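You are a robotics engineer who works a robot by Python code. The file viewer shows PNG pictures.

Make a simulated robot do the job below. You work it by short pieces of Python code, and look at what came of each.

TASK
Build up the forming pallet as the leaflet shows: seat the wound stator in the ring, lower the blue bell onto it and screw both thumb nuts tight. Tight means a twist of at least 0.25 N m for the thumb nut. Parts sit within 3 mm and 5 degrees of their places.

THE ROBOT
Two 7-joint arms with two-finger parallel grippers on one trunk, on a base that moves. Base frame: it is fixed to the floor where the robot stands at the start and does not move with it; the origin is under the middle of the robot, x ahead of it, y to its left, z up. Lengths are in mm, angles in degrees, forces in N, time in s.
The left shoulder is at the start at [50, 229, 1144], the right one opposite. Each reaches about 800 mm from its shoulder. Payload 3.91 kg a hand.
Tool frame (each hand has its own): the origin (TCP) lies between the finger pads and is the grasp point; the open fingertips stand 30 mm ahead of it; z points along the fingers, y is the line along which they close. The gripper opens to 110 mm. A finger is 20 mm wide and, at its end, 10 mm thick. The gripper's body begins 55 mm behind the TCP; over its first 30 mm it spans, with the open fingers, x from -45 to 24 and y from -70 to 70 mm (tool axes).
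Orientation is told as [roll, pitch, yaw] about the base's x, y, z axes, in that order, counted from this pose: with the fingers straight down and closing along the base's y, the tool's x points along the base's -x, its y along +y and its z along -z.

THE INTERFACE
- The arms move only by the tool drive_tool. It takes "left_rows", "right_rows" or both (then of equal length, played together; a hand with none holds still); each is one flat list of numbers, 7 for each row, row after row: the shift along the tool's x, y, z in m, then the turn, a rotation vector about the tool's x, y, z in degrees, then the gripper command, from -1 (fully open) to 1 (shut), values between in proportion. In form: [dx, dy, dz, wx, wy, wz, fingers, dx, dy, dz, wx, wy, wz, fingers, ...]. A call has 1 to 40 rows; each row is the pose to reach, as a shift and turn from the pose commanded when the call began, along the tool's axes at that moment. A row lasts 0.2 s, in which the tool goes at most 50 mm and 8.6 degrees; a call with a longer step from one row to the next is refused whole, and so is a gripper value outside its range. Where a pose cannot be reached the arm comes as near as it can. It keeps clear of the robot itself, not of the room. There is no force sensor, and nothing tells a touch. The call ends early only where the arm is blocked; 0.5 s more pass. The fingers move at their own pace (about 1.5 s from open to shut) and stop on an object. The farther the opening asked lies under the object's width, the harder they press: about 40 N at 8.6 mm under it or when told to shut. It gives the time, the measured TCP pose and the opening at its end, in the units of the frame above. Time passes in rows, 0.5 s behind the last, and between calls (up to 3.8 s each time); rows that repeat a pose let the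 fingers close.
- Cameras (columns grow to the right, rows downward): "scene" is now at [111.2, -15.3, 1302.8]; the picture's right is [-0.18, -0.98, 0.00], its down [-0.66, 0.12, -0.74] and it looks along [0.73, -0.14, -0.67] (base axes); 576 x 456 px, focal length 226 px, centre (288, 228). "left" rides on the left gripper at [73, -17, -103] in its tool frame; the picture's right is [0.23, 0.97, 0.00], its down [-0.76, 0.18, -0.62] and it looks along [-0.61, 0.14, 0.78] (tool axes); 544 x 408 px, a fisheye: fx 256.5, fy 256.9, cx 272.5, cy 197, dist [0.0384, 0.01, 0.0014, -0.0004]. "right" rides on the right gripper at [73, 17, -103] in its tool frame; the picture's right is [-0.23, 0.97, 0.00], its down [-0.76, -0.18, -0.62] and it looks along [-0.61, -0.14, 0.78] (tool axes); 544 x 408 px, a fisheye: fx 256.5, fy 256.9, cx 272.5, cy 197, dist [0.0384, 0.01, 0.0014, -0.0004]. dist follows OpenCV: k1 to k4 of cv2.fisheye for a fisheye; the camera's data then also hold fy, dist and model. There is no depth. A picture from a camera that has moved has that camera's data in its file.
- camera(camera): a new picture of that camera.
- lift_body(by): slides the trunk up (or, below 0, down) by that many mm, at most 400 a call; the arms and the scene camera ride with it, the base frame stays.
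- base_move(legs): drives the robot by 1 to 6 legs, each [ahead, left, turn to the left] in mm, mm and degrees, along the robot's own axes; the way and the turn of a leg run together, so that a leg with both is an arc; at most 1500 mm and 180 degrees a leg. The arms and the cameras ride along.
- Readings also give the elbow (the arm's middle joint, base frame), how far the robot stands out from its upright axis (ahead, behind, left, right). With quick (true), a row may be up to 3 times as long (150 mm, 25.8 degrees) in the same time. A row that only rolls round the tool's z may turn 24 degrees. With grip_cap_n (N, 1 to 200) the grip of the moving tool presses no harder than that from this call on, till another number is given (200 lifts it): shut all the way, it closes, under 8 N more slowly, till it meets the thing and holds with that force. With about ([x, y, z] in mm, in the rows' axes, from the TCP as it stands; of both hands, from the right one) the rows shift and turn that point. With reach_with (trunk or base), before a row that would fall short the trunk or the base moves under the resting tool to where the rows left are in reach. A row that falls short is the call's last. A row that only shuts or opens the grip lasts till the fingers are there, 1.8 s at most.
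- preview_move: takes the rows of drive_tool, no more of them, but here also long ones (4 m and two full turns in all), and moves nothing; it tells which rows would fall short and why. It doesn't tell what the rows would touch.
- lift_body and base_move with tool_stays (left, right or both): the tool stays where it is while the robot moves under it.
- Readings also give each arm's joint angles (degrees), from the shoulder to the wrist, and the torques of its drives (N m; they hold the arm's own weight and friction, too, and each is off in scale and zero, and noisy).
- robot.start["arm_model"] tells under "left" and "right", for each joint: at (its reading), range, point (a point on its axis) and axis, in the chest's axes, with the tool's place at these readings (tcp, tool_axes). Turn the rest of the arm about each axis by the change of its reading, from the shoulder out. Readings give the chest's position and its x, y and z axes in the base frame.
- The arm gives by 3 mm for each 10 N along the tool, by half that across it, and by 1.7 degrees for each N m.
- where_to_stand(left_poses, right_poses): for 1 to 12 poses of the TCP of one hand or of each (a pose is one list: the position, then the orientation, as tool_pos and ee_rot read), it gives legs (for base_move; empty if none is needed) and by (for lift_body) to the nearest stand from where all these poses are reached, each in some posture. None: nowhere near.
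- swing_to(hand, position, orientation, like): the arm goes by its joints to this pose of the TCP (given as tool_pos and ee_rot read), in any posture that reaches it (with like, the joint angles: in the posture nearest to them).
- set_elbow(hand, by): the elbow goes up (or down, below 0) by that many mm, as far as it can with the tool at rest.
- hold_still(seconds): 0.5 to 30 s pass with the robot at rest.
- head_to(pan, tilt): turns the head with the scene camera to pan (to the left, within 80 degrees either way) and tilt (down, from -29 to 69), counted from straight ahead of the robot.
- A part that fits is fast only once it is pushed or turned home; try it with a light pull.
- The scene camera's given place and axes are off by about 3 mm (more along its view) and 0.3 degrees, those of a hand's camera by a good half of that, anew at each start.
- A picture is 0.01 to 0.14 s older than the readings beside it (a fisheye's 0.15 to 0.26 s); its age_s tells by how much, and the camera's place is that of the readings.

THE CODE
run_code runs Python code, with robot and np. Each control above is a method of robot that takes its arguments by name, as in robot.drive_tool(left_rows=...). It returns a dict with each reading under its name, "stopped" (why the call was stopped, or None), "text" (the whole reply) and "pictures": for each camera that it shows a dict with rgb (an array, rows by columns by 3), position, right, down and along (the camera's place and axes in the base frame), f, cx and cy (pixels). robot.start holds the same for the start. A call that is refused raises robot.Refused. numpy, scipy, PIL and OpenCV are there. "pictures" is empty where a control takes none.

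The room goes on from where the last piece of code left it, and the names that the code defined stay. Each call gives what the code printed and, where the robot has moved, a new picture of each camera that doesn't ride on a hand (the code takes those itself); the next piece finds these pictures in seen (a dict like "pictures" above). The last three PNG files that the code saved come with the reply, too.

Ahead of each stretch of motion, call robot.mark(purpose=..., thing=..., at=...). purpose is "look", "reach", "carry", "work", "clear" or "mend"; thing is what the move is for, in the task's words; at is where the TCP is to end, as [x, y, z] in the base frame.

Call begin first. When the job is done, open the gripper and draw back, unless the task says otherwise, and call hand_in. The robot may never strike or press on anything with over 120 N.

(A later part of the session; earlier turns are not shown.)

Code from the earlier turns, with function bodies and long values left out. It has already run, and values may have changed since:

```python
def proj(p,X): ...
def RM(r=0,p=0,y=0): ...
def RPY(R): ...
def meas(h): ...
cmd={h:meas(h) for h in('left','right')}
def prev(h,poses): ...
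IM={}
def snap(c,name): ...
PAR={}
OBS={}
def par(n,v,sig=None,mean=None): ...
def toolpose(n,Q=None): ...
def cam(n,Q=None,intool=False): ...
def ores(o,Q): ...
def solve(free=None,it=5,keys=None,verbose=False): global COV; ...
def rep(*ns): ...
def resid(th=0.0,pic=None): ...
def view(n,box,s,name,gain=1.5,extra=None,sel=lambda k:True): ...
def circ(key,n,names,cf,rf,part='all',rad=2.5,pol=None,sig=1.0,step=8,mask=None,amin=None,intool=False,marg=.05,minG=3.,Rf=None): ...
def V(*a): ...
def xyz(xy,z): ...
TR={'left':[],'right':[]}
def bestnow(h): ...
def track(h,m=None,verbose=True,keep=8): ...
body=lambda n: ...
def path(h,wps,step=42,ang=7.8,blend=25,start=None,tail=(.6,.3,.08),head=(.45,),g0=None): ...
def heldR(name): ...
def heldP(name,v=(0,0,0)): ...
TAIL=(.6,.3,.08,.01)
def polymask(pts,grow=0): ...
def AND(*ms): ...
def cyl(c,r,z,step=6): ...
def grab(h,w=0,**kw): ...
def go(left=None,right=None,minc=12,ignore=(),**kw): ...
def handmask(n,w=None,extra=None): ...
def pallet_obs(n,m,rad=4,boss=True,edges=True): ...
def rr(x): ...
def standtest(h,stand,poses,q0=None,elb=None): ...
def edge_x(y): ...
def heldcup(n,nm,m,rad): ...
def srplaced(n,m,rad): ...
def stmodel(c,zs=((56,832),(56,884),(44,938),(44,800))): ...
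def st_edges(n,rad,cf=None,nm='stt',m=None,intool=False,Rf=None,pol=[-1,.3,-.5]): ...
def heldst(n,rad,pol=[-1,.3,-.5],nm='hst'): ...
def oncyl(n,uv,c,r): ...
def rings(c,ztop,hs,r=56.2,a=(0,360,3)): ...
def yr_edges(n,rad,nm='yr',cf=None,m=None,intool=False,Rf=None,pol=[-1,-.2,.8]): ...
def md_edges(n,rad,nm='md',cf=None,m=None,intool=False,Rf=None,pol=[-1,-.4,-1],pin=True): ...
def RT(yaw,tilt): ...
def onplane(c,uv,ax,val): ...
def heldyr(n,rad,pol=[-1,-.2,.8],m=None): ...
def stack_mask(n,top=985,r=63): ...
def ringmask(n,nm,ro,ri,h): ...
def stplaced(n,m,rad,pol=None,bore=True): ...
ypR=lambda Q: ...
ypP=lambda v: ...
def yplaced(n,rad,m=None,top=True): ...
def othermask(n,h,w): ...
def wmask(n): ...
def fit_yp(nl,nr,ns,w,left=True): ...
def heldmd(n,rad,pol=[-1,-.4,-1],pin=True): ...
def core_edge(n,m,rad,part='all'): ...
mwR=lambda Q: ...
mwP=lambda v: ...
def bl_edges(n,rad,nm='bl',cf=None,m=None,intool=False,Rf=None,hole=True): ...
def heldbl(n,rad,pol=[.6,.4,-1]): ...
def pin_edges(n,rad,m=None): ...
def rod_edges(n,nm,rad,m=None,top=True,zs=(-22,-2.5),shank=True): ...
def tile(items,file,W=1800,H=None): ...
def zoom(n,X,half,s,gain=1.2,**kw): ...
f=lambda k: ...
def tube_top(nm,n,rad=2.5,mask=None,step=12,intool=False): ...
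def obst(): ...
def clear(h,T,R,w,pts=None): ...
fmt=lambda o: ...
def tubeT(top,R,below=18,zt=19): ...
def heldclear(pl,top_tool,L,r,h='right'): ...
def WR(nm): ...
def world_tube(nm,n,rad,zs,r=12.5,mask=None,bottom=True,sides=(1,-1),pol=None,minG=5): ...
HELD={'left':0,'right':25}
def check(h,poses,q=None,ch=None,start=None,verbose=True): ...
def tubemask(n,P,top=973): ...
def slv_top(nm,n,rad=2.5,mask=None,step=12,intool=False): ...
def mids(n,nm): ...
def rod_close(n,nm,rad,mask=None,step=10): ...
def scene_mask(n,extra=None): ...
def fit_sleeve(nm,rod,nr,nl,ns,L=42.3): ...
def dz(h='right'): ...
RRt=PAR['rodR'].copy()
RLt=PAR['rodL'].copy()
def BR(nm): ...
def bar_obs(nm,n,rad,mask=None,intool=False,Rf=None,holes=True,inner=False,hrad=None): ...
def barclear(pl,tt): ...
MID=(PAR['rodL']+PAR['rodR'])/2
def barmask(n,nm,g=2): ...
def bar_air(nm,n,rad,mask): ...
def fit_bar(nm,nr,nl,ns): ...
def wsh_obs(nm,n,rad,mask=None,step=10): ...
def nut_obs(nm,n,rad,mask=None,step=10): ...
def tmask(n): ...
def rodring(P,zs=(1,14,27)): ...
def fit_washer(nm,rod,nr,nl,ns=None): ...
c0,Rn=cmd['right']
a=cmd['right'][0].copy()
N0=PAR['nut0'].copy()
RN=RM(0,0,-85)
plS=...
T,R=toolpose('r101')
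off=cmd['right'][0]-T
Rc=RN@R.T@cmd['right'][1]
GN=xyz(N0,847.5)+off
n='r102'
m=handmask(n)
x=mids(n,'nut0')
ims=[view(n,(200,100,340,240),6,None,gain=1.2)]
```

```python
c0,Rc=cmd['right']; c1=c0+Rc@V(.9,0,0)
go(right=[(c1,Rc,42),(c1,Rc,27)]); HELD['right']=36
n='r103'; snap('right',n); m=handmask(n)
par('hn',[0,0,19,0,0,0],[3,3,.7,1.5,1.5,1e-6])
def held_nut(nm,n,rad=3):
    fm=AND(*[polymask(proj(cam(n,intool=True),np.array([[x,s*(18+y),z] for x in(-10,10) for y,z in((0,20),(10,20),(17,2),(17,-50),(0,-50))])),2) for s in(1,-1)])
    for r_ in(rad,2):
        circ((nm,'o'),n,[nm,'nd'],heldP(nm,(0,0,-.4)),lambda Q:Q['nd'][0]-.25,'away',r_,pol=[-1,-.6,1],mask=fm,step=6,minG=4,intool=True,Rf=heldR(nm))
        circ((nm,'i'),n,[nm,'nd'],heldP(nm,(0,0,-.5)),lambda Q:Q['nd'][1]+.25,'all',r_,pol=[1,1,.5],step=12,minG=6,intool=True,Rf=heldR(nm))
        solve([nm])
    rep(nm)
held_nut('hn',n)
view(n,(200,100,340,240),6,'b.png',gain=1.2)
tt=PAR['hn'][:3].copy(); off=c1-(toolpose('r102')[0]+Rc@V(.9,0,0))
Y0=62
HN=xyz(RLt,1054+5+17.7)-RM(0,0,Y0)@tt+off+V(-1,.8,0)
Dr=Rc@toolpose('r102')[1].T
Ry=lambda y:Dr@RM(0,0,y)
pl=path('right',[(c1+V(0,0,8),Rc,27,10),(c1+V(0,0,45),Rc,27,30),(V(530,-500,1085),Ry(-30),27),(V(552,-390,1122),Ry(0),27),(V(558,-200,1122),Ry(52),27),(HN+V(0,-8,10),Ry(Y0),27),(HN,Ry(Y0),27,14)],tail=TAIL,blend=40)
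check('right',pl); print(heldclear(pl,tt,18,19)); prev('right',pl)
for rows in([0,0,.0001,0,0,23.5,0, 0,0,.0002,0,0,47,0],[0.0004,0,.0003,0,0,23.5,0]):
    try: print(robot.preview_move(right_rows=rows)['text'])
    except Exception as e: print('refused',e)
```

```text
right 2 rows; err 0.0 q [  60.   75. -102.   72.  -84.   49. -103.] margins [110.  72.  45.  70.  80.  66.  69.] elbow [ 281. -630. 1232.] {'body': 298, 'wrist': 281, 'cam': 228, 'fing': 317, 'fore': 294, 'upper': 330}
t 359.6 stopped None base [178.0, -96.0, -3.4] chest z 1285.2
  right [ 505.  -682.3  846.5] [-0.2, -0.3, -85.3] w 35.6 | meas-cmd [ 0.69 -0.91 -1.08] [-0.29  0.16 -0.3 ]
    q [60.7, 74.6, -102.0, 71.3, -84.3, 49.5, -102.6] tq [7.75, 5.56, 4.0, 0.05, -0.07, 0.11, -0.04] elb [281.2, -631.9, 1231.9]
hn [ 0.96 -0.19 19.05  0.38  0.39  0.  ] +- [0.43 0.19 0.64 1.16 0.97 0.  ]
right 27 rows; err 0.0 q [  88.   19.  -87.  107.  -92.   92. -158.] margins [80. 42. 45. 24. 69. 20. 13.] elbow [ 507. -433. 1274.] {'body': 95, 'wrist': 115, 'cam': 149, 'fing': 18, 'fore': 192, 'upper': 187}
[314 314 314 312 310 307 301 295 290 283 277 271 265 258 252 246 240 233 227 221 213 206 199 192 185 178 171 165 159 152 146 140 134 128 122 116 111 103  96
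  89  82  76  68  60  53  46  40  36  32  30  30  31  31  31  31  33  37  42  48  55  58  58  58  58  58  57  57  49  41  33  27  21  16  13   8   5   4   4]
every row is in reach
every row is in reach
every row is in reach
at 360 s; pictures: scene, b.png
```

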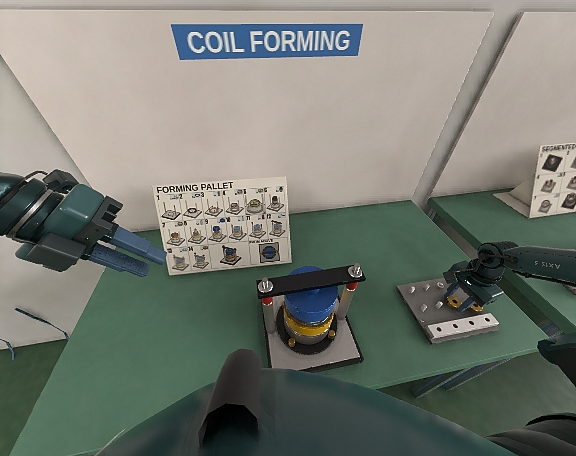

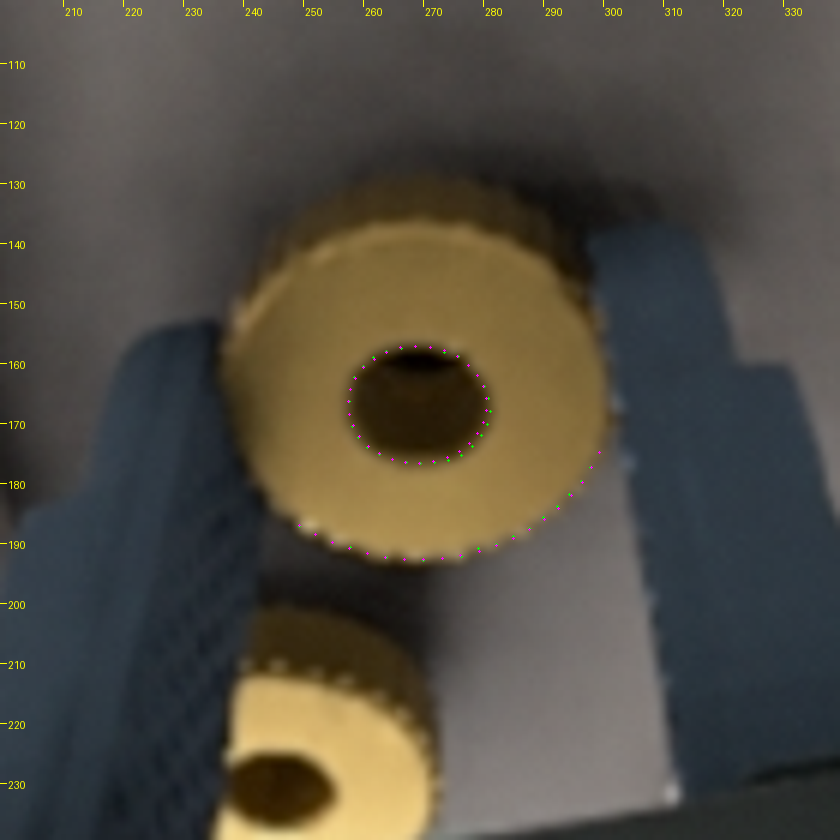

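```python
robot.mark(purpose='carry',thing='thumb nut',at=[559,-138,1090])
go(right=pl,minc=6)
snap('right','r104'); snap('left','l83'); snap('scene','s64')
tile([zoom('s64',RLt,22,20,gain=1),zoom('l83',RLt,30,15,gain=1.2),view('r104',(120,0,420,250),4,None,gain=1.2)],'a.png')
```

```text
right 27 rows; err 0.0 q [  88.   19.  -87.  107.  -92.   92. -158.] margins [80. 42. 45. 24. 69. 20. 13.] elbow [ 507. -433. 1274.] {'body': 95, 'wrist': 115, 'cam': 149, 'fing': 18, 'fore': 192, 'upper': 187}
t 365.1 stopped None base [178.0, -96.0, -3.4] chest z 1282.5
  right [ 560.3 -136.4 1094.9] [0.1, -0.3, 61.8] w 35.6 | meas-cmd [ 2.24 -0.28 -0.87] [-0.04  0.11 -0.4 ]
    q [89.6, 19.5, -89.2, 106.4, -90.1, 90.6, -158.3] tq [12.87, -0.62, 6.04, 0.87, -0.05, 0.02, -0.07] elb [505.2, -434.0, 1279.9]
at 365 s; pictures: scene, a.png
```

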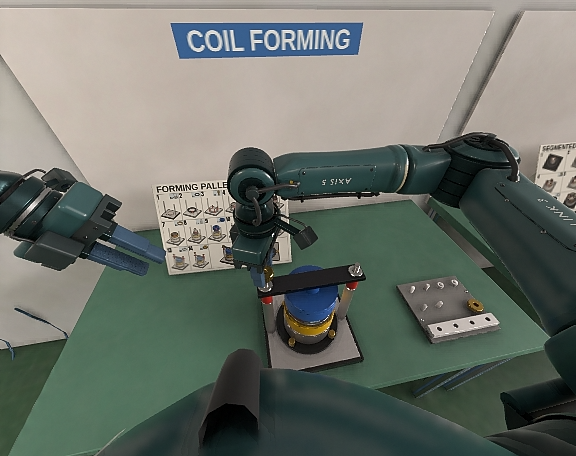

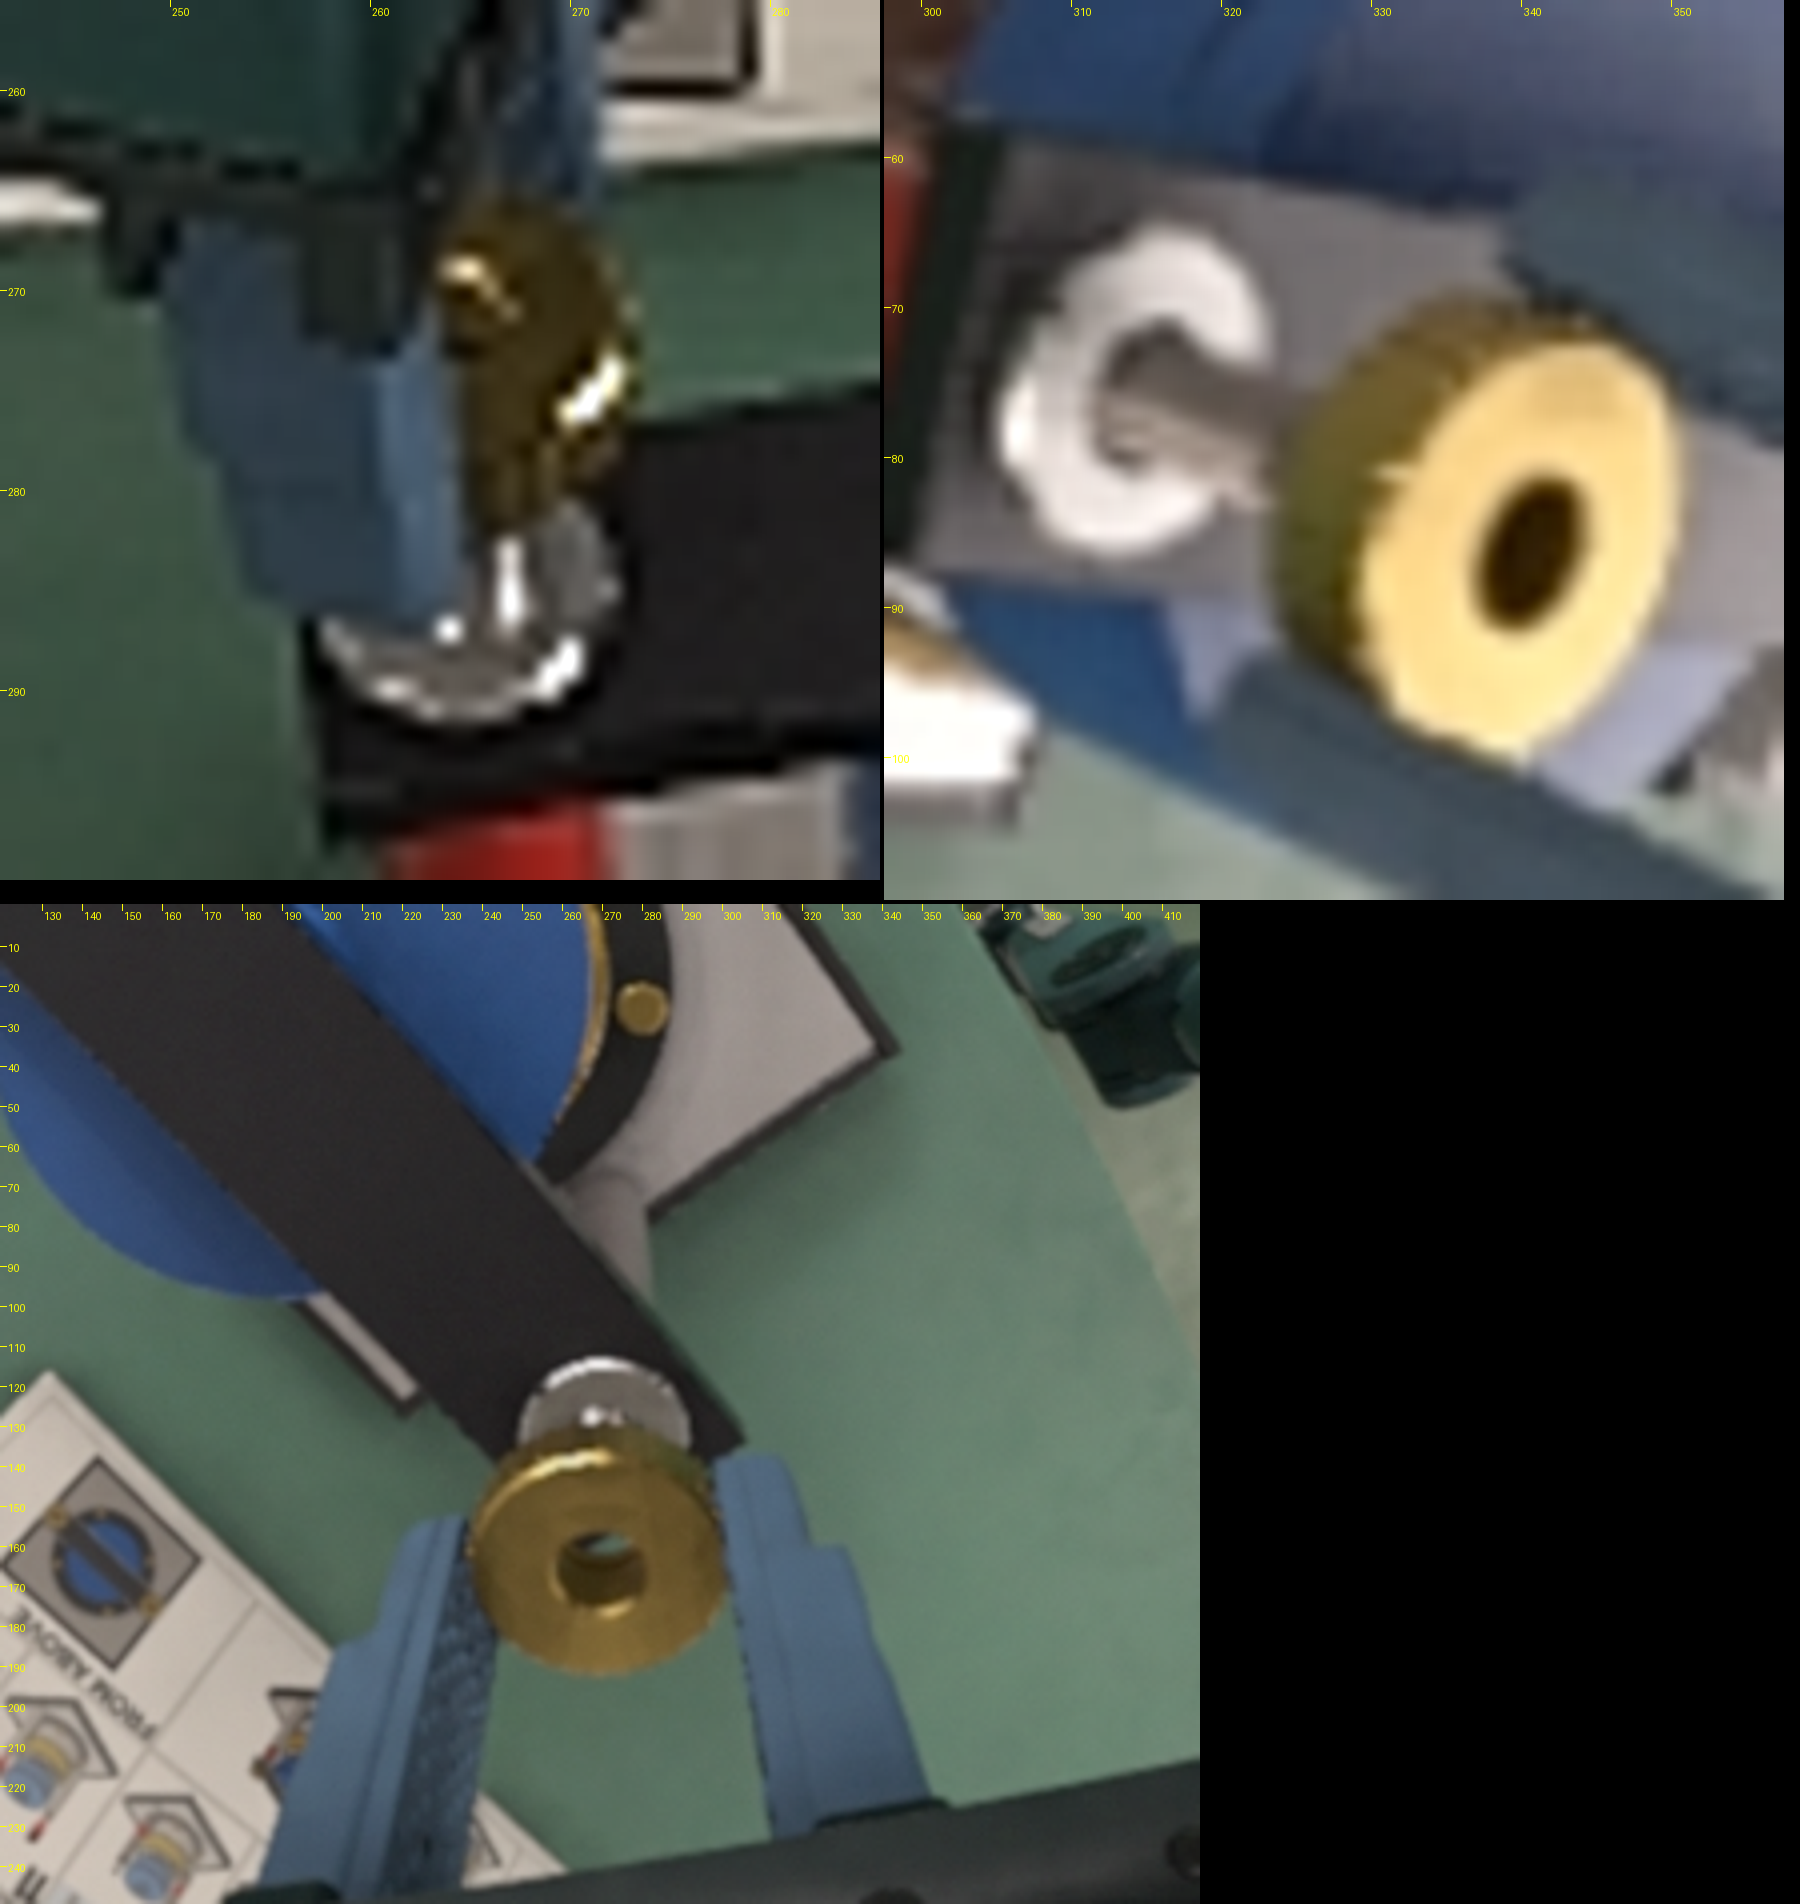

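```python
par('wL',[*xyz(RLt,1030),0,0],[1.2,1.2,1.5,1e-6,1e-6]); par('wR',[*xyz(RRt,1030),0,0],[1.2,1.2,1.5,1e-6,1e-6]); par('wo',[14.6],[.3])
def rodmask(n,g=2): return AND(*[polymask(proj(cam(n),np.vstack([cyl(P,6.5,z,30) for z in(1027,1054)])),g) for P in(RLt,RRt)])
def fingmask(n,g=3):
    w=IM[n]['width']; return AND(body(n),*[polymask(proj(cam(n,intool=True),np.array([[x,s*(w/2+y),z] for x in(-11,11) for y,z in((0,31),(10,31),(17,2),(17,-50),(0,-50))])),g) for s in(1,-1)])
def near_anchors(n,rad,mask,washers=('wL','wR')):
    wm=AND(*[polymask(proj(cam(n),np.vstack([cyl(PAR[k],15,z,20) for z in(1027,1030)])),2) for k in('wL','wR')])
    bar_air('bfin',n,rad,AND(mask,rodmask(n),wm))
    for k in [k for k in OBS if k[1]==n and k[0][:2]==('bfin','h')]: OBS.pop(k)
    for k in washers:
        circ((k,'o'),n,[k,'wo'],lambda Q,k=k:Q[k][:3],lambda Q:Q['wo'][0]+(.25 if IM[n]['cam']=='left' else 0),'all',rad,pol=[-1,-1,-1],mask=AND(mask,rodmask(n)),step=8,minG=10)
def heldmask(n,r,z0,z1): return polymask(proj(cam(n,intool=True),np.vstack([cyl((0,0),r,z,20) for z in(z0,z1)])),3)
P_={'r92':(),'r93':(),'r98':(),'r99':(),'r94':('wL',),'r100':('wR',)}
for rad in(3,2):
    for n,ws in P_.items():
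        hm=AND(fingmask(n),heldmask(n,15,23,28)) if not ws else fingmask(n)
        pallet_obs(n,AND(scene_mask(n),hm,barmask(n,'bfin')),rad,boss=False); near_anchors(n,rad,hm,ws)
        if ws: rod_close(n,'rodL' if ws[0]=='wL' else 'rodR',rad,step=12)
    for n in('l82','s63'):
        al=lambda uv:uv[:,0]>0
        pallet_obs(n,AND(scene_mask(n),barmask(n,'bfin')),rad,boss=False); near_anchors(n,rad,al,('wL',) if n[0]=='l' else ())
    solve(['bfin','wL','wR','wo']+['n_'+n for n in list(P_)+['l82','s63']])
rep('bfin','wL','wR','wo'); print(PAR['wL'][:3]-RLt,PAR['wR'][:3]-RRt,PAR['bfin'][:3]-MID)
for n in list(P_)+['l82']: print(n,PAR['n_'+n],[(str(k[0]),round(float(np.median(ores(o,PAR))),2)) for k,o in OBS.items() if k[1]==n and k[0][0] in('bfin','wL','wR','rodL','rodR')])
def fit_nut(nm,hn,rod,nr,nl,ws,show_=True):
    held_nut(hn,nr); T,R=toolpose(nr); tt=PAR[hn][:3]; par(nm,[*(T+R@tt),0,0],[1.5,1.5,1.0,.7,.7]); C=lambda Q:Q[nm][:3]-V(0,0,.4)
    par(nm+'l',[18.5,6.3],[.5,.5]); Tw,Rw=meas('right')
    for rad in(3,2,2):
        hm=AND(fingmask(nr),heldmask(nr,19,18,32)); nmk=polymask(proj(cam(nl),np.vstack([cyl(PAR[nm],19,PAR[nm][2]-z,20) for z in(0,12)])),2); om=othermask(nl,'right',36)
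        pallet_obs(nr,AND(scene_mask(nr),hm,barmask(nr,'bfin')),rad,boss=False); near_anchors(nr,rad,hm,(ws,))
        pallet_obs(nl,AND(scene_mask(nl),om,nmk,barmask(nl,'bfin')),rad,boss=False); near_anchors(nl,rad,AND(om,nmk),(ws,))
        fm=AND(*[polymask(proj(cam(nr,intool=True),np.array([[x,s*(18+y),z] for x in(-10,10) for y,z in((0,20),(10,20),(17,2),(17,-50),(0,-50))])),2) for s in(1,-1)])
        circ((nm,'o'),nr,[nm,'nd'],C,lambda Q:Q['nd'][0]-.25,'away',rad,pol=[-1,0,1],step=6,minG=4,Rf=WR(nm),mask=fm)
        circ((nm,'i'),nr,[nm,'nd'],C,lambda Q:Q['nd'][1]+.25,'all',2,pol=[1,1,.3],step=12,minG=6,Rf=WR(nm))
        fl=AND(*[polymask(proj(cam(nl),np.array([Tw+Rw@V(x,s*(18+y),z) for x in(-10,10) for y,z in((0,20),(10,20),(17,2),(17,-50),(0,-50))])),1) for s in(1,-1) if (Rw@V(0,s,0))[1]>.2],lambda uv:uv[:,0]>0)
        circ((nm,'o'),nl,[nm,nm+'l'],C,lambda Q:Q[nm+'l'][0],'all',rad,pol=[-1,-.8,0],step=10,minG=8,Rf=WR(nm),mask=fl)
        circ((nm,'i'),nl,[nm,nm+'l'],C,lambda Q:Q[nm+'l'][1],'all',2,pol=[1,1,.5],step=15,minG=8,Rf=WR(nm))
        solve([nm,nm+'l','n_'+nr,'n_'+nl])
    rep(nm,nm+'l','n_'+nr,'n_'+nl); print('top - rod',PAR[nm][:3]-PAR[rod]); T,R=toolpose(nr); print('kin',T+R@tt-PAR[rod],RPY(R),'in tool',R.T@(PAR[nm][:3]-T))
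    for n in(nr,nl): print(n,[(str(k[0]),round(float(np.median(ores(o,PAR))),2),len(o['uv'])) for k,o in OBS.items() if k[1]==n and k[0][0] in('bfin','wL','wR',nm)])
    P=PAR[rod]
    if show_: tile([zoom(nl,P,30,15,gain=1,extra=rodring(P,(24,))),zoom(nr,P,55,9,extra=rodring(P,(.5,24)),gain=1.2)],'a.png',W=1900)
fit_nut('nA','hn','rodL','r104','l83','wL')
```

```text
bfin [ 553.04 -237.38 1016.44    0.01    0.01   -3.12] +- [0.14 0.54 0.35 0.19 0.29 0.08]
wL [ 557.67 -137.87 1030.44    0.      0.  ] +- [0.28 0.54 0.85 0.   0.  ]
wR [ 546.26 -337.43 1030.57    0.      0.  ] +- [0.28 0.59 1.05 0.   0.  ]
wo [14.9] +- [0.12]
[ -1.25   0.45 -23.58] [ -0.84   0.63 -23.45] [  0.03   0.81 -37.57]
r92 [ 0.09 -1.16  0.33 -0.15 -0.06  0.01] [("('bfin', 'L', 1, 1)", -0.45), ("('bfin', 'L', -1, 1)", -0.14)]
r93 [-0.26 -0.65  0.41 -0.13 -0.01 -0.01] [("('bfin', 'L', -1, 1)", 1.02)]
r98 [ 0.05 -0.28  0.18 -0.05 -0.01 -0.01] [("('bfin', 'L', 1, 1)", 0.3), ("('bfin', 'L', -1, 1)", 0.11)]
r99 [-0.59 -0.34  0.25 -0.06  0.04  0.01] [("('bfin', 'L', 1, 1)", 0.15), ("('bfin', 'L', -1, 1)", 0.15)]
r94 [ 0.39 -0.54 -0.02 -0.02 -0.02 -0.  ] [("('bfin', 'L', -1, 1)", -0.6), ("('wL', 'o')", -0.12), ("('rodL', 'ft')", 0.71)]
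r100 [ 0.02 -0.37  0.   -0.03  0.   -0.03] [("('bfin', 'L', 1, 1)", 0.05), ("('bfin', 'L', -1, 1)", -0.06), ("('wR', 'o')", -0.17), ("('rodR', 'ft')", 0.52)]
l82 [-0.16 -0.48  0.37 -0.15  0.07 -0.07] [("('bfin', 'L', 1, 0)", 0.62), ("('bfin', 'E', 1, 0)", 0.02), ("('bfin', 'E', 1, 1)", -0.31), ("('bfin', 'L', -1, 1)", -0.08), ("('wL', 'o')", 0.21)]
hn [ 1.07 -0.03 19.03  0.29  0.5   0.  ] +- [0.41 0.17 0.63 1.04 0.87 0.  ]
nA [ 557.97 -137.99 1076.52   -0.14   -0.03] +- [0.22 0.24 0.27 0.6  0.63]
nAl [18.27  6.35] +- [0.31 0.28]
n_r104 [-0.82 -0.7  -0.13 -0.09  0.08  0.01] +- [0.18 0.21 0.34 0.06 0.06 0.07]
n_l83 [-0.08 -0.48  0.32 -0.16  0.04 -0.03] +- [0.29 0.33 0.33 0.05 0.06 0.07]
top - rod [-0.95  0.33 22.51]
kin [-0.12  0.93 21.73] [ 0.12 -0.06 61.81] in tool [ 1.99  0.42 18.26]
r104 [("('bfin', 'L', 1, 1)", 0.04, 30), ("('bfin', 'L', -1, 0)", 1.16, 14), ("('wL', 'o')", 0.11, 22), ("('nA', 'o')", 0.02, 20), ("('nA', 'i')", 0.45, 27)]
l83 [("('bfin', 'L', 1, 0)", 1.11, 15), ("('bfin', 'E', 1, 0)", -0.04, 18), ("('bfin', 'E', 1, 1)", -0.32, 13), ("('bfin', 'L', -1, 1)", -0.09, 14), ("('wL', 'o')", 0.23, 31), ("('nA', 'o')", 0.06, 26), ("('nA', 'i')", -0.07, 24)]
at 365 s; pictures: a.png
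```

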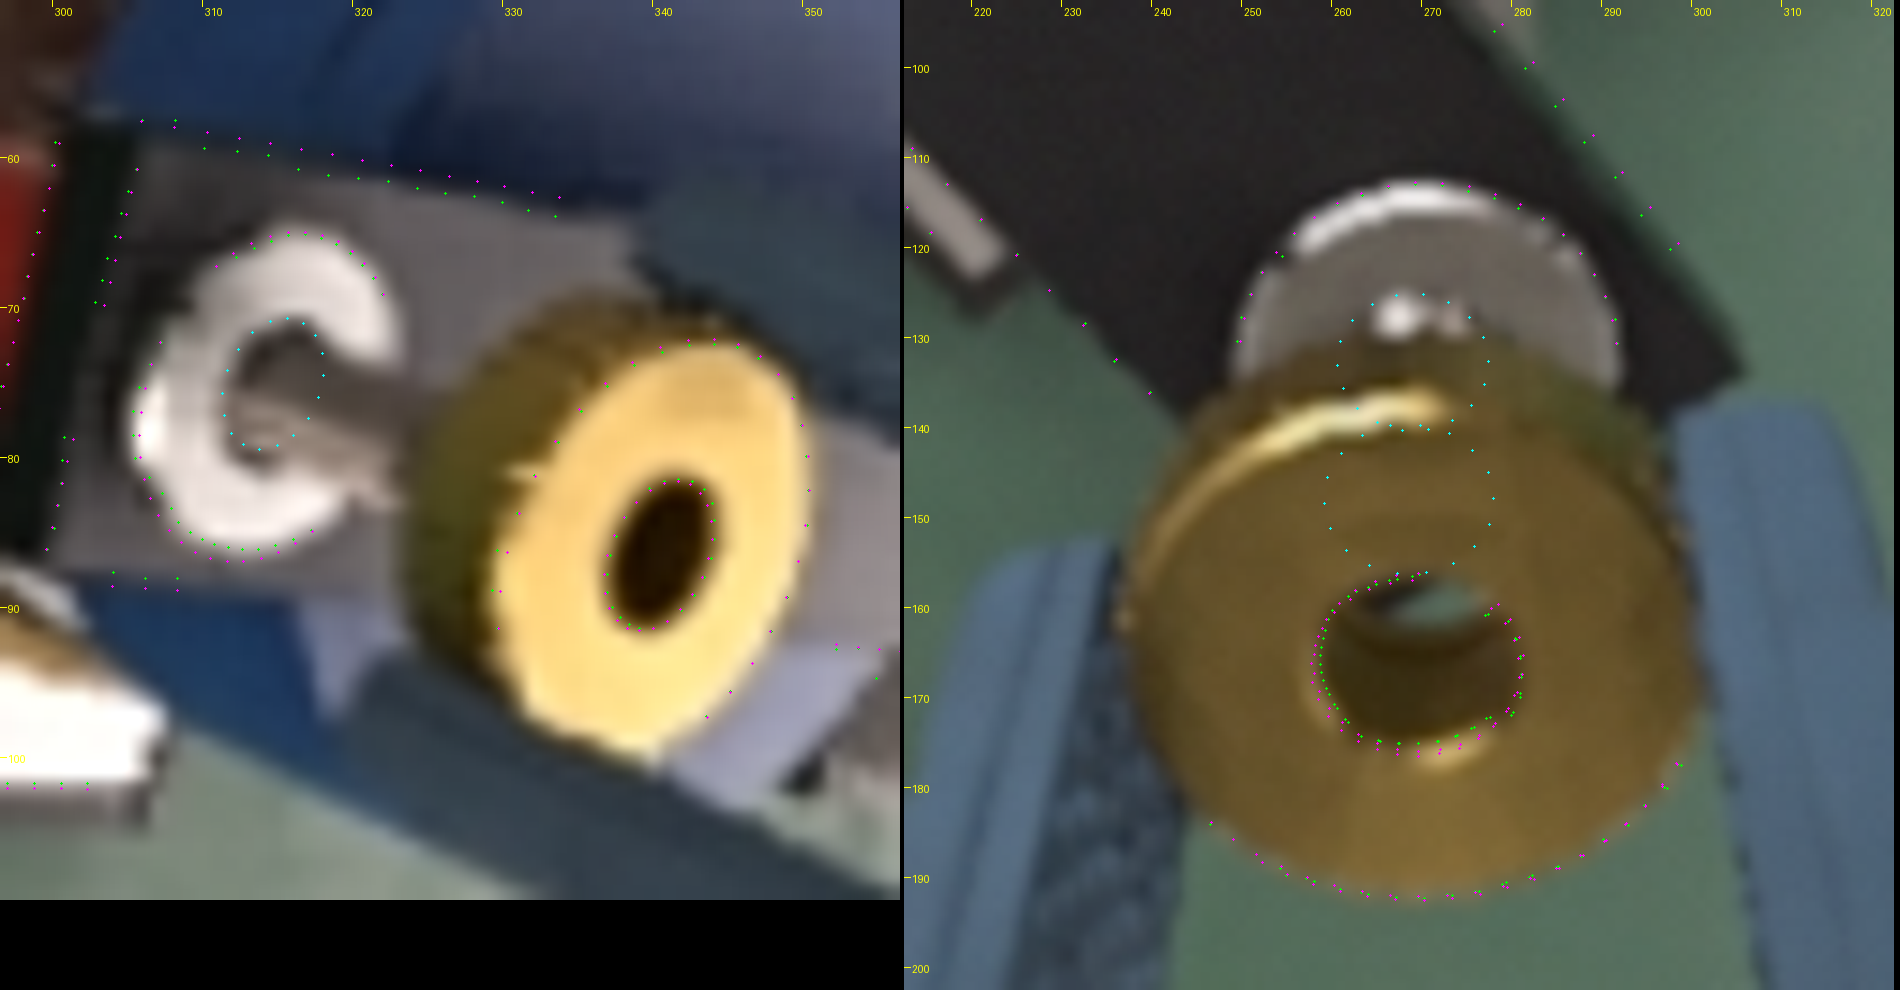

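```python
d0=dz(); z0=bestnow('right')[0][2]; c0,Rn=cmd['right']; Tn=c0+V(.3,-.3,0)
go(right=[(Tn-V(0,0,z),Rn,27) for z in(2,4,6,8,9.5)],minc=4)
print(d0,dz()-d0,bestnow('right')[0][2]-z0)
snap('right','r105'); snap('left','l84')
fit_nut('nB','hn','rodL','r105','l84','wL')
```

```text
right 5 rows; err 0.0 q [  89.   20.  -90.  107.  -91.   90. -158.] margins [80. 43. 57. 37. 73. 25. 14.] elbow [ 505. -434. 1276.] {'body': 86, 'wrist': 106, 'cam': 141, 'fing': 13, 'fore': 189, 'upper': 190}
t 366.3 stopped None base [178.0, -96.0, -3.4] chest z 1282.5
  right [ 559.5 -137.1 1085.7] [0.2, -0.2, 61.8] w 35.6 | meas-cmd [ 1.14 -0.68 -0.57] [-0.08  0.24 -0.39]
    q [88.7, 19.5, -90.0, 106.3, -91.1, 89.8, -158.3] tq [12.76, -0.09, 6.13, 1.09, -0.23, 0.01, 0.02] elb [509.0, -433.7, 1278.7]
[ 1.97  0.33 -0.94] [-0.67 -0.3   0.18] -9.315194203682722
hn [ 1.1   0.12 19.08  0.29  0.53  0.  ] +- [0.39 0.15 0.62 0.95 0.77 0.  ]
nB [ 558.47 -138.16 1068.09   -0.26    0.05] +- [0.23 0.25 0.27 0.6  0.62]
nBl [18.36  6.41] +- [0.3 0.3]
n_r105 [ 0.23 -0.16  0.43 -0.04  0.04  0.04] +- [0.18 0.22 0.34 0.06 0.07 0.07]
n_l84 [-0.33 -0.36  0.25 -0.15  0.07 -0.07] +- [0.29 0.33 0.33 0.05 0.06 0.07]
top - rod [-0.45  0.16 14.07]
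kin [ 0.35  0.85 13.01] [ 0.17 -0.1  61.87] in tool [ 2.08  0.5  18.02]
r105 [("('bfin', 'L', 1, 1)", 0.22, 28), ("('bfin', 'L', -1, 0)", 0.91, 14), ("('wL', 'o')", -0.23, 17), ("('nB', 'o')", 0.04, 20), ("('nB', 'i')", 0.67, 28)]
l84 [("('bfin', 'L', 1, 0)", 1.06, 11), ("('bfin', 'E', 1, 0)", -0.09, 18), ("('bfin', 'E', 1, 1)", -0.26, 10), ("('bfin', 'L', -1, 1)", -0.08, 10), ("('wL', 'o')", 0.23, 24), ("('nB', 'o')", 0.09, 27), ("('nB', 'i')", -0.12, 24)]
at 366 s; pictures: scene, a.png
```

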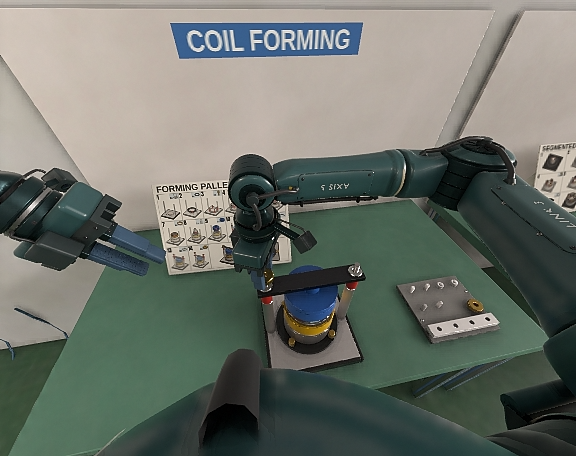

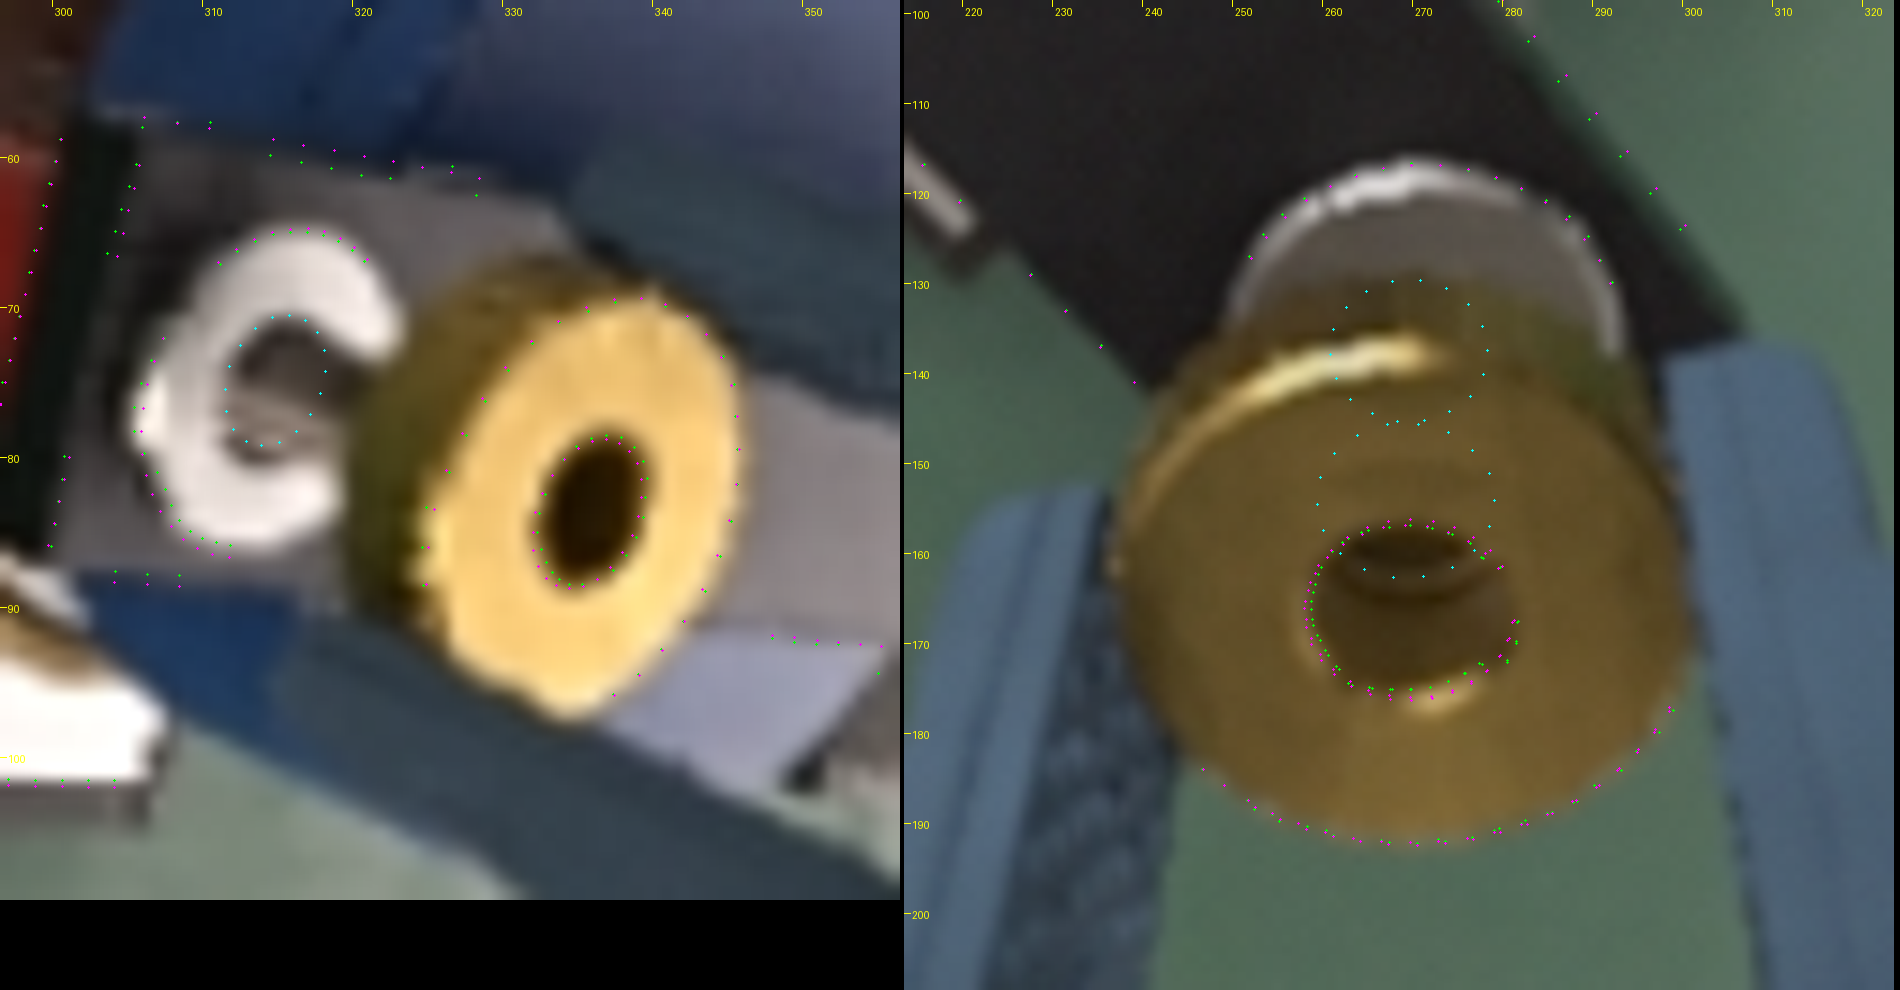

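```python
d1=dz(); z1=bestnow('right')[0][2]; c0,Rn=cmd['right']
go(right=[(c0-V(0,0,z),Rn,27) for z in(2,4,5.5)],minc=2)
print(dz()-d1,bestnow('right')[0][2]-z1)
snap('right','r106'); snap('left','l85')
fit_nut('nC','hn','rodL','r106','l85','wL')
```

```text
right 3 rows; err 0.0 q [  88.   20.  -90.  107.  -92.   89. -158.] margins [81. 43. 57. 37. 72. 25. 14.] elbow [ 505. -434. 1274.] {'body': 80, 'wrist': 100, 'cam': 136, 'fing': 11, 'fore': 183, 'upper': 187}
t 367.3 stopped None base [178.0, -95.9, -3.4] chest z 1282.5
  right [ 560.4 -136.7 1079.4] [0.2, -0.2, 61.8] w 35.6 | meas-cmd [ 2.04 -0.28 -1.37] [-0.08  0.24 -0.39]
    q [88.2, 19.5, -90.4, 106.2, -91.7, 89.3, -158.5] tq [12.99, 0.27, 6.06, 0.43, -0.62, -0.13, -0.05] elb [508.2, -435.2, 1272.7]
[ 0.57  0.01 -0.52] -6.0247335628450855
hn [ 1.13  0.2  19.1   0.44  0.48  0.  ] +- [0.38 0.14 0.61 0.87 0.72 0.  ]
nC [ 558.8  -137.97 1060.99   -0.19    0.01] +- [0.22 0.24 0.28 0.6  0.62]
nCl [18.31  6.33] +- [0.31 0.28]
n_r106 [-0.32 -0.25  0.22 -0.04  0.04  0.03] +- [0.18 0.22 0.33 0.06 0.06 0.07]
n_l85 [-0.08 -0.42  0.24 -0.15  0.07 -0.05] +- [0.3  0.33 0.33 0.05 0.06 0.07]
top - rod [-0.12  0.35  6.98]
kin [0.35 0.7  6.52] [ 0.23 -0.04 61.82] in tool [ 1.66  0.45 18.64]
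r106 [("('bfin', 'L', 1, 1)", 0.33, 33), ("('bfin', 'L', -1, 0)", 0.91, 14), ("('wL', 'o')", 0.19, 13), ("('nC', 'o')", 0.01, 20), ("('nC', 'i')", 0.48, 26)]
l85 [("('bfin', 'L', 1, 0)", 1.08, 10), ("('bfin', 'E', 1, 0)", -0.03, 18), ("('bfin', 'E', 1, 1)", -0.32, 11), ("('bfin', 'L', -1, 1)", -0.25, 9), ("('wL', 'o')", 0.21, 19), ("('nC', 'o')", 0.06, 26), ("('nC', 'i')", -0.05, 24)]
at 367 s; pictures: scene, a.png
```

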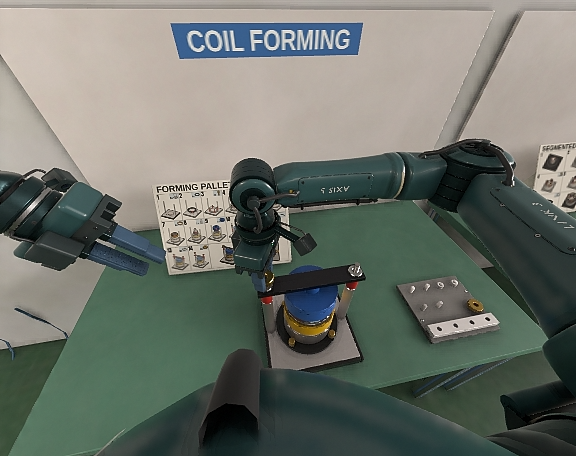

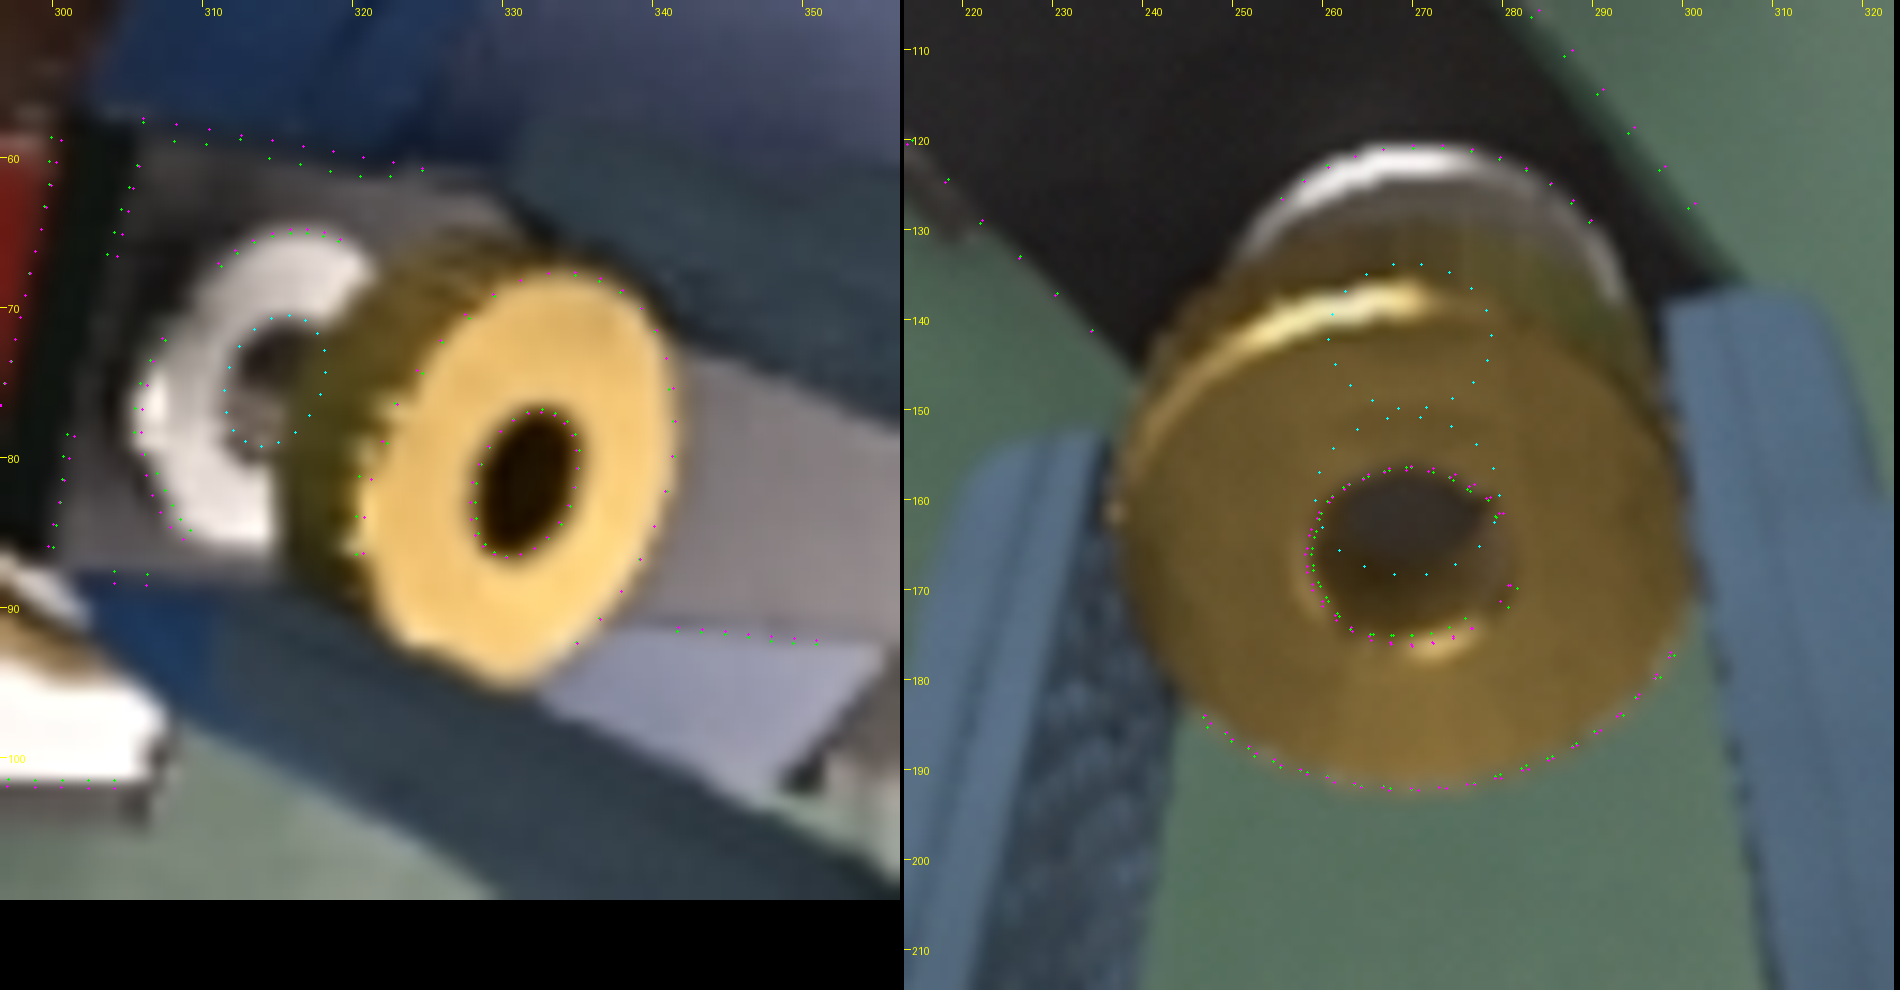

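```python
d1=dz(); z1=bestnow('right')[0][2]; c0,Rn=cmd['right']
go(right=[(c0-V(0,0,z),Rn,27) for z in(2.5,5,7)],minc=0)
print(dz()-d1,bestnow('right')[0][2]-z1)
snap('right','r107'); snap('left','l86')
fit_nut('nD','hn','rodL','r107','l86','wL')
```

```text
right 3 rows; err 0.0 q [  88.   20.  -91.  107.  -93.   89. -159.] margins [82. 43. 56. 37. 71. 26. 13.] elbow [ 505. -434. 1270.] {'body': 73, 'wrist': 93, 'cam': 130, 'fing': 11, 'fore': 176, 'upper': 184}
t 368.1 stopped None base [177.9, -96.0, -3.4] chest z 1283.3
  right [ 559.2 -137.4 1073.3] [0.2, 0.0, 61.8] w 35.6 | meas-cmd [ 0.84 -0.98 -0.47] [-0.26  0.34 -0.4 ]
    q [87.7, 19.4, -90.8, 106.1, -92.3, 89.0, -158.5] tq [11.67, -0.42, 4.73, -0.51, -1.24, -0.42, -0.08] elb [507.7, -434.9, 1268.2]
[-1.26 -0.4   2.26] -4.740930104068639
hn [ 1.22  0.29 19.13  0.63  0.19  0.  ] +- [0.37 0.14 0.6  0.83 0.69 0.  ]
nD [ 557.86 -138.3  1055.82    0.1    -0.2 ] +- [0.22 0.25 0.29 0.6  0.61]
nDl [18.26  6.72] +- [0.3  0.31]
n_r107 [-0.14 -0.15  0.08 -0.03  0.01  0.03] +- [0.19 0.24 0.33 0.06 0.06 0.07]
n_l86 [-0.08  0.22 -0.15 -0.01  0.04 -0.02] +- [0.31 0.33 0.33 0.05 0.06 0.07]
top - rod [-1.06  0.02  1.8 ]
kin [-0.71  0.57  1.46] [ 0.18  0.07 61.9 ] in tool [ 1.87  0.34 18.78]
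r107 [("('bfin', 'L', 1, 1)", 0.25, 27), ("('bfin', 'L', -1, 0)", 0.62, 14), ("('wL', 'o')", 0.08, 6), ("('nD', 'o')", -0.16, 20), ("('nD', 'i')", 0.2, 30)]
l86 [("('bfin', 'L', 1, 0)", 1.24, 8), ("('bfin', 'E', 1, 0)", 0.31, 18), ("('bfin', 'E', 1, 1)", -0.05, 12), ("('bfin', 'L', -1, 1)", -0.5, 6), ("('wL', 'o')", 0.21, 12), ("('nD', 'o')", 0.09, 27), ("('nD', 'i')", -0.16, 21)]
at 368 s; pictures: scene, a.png
```

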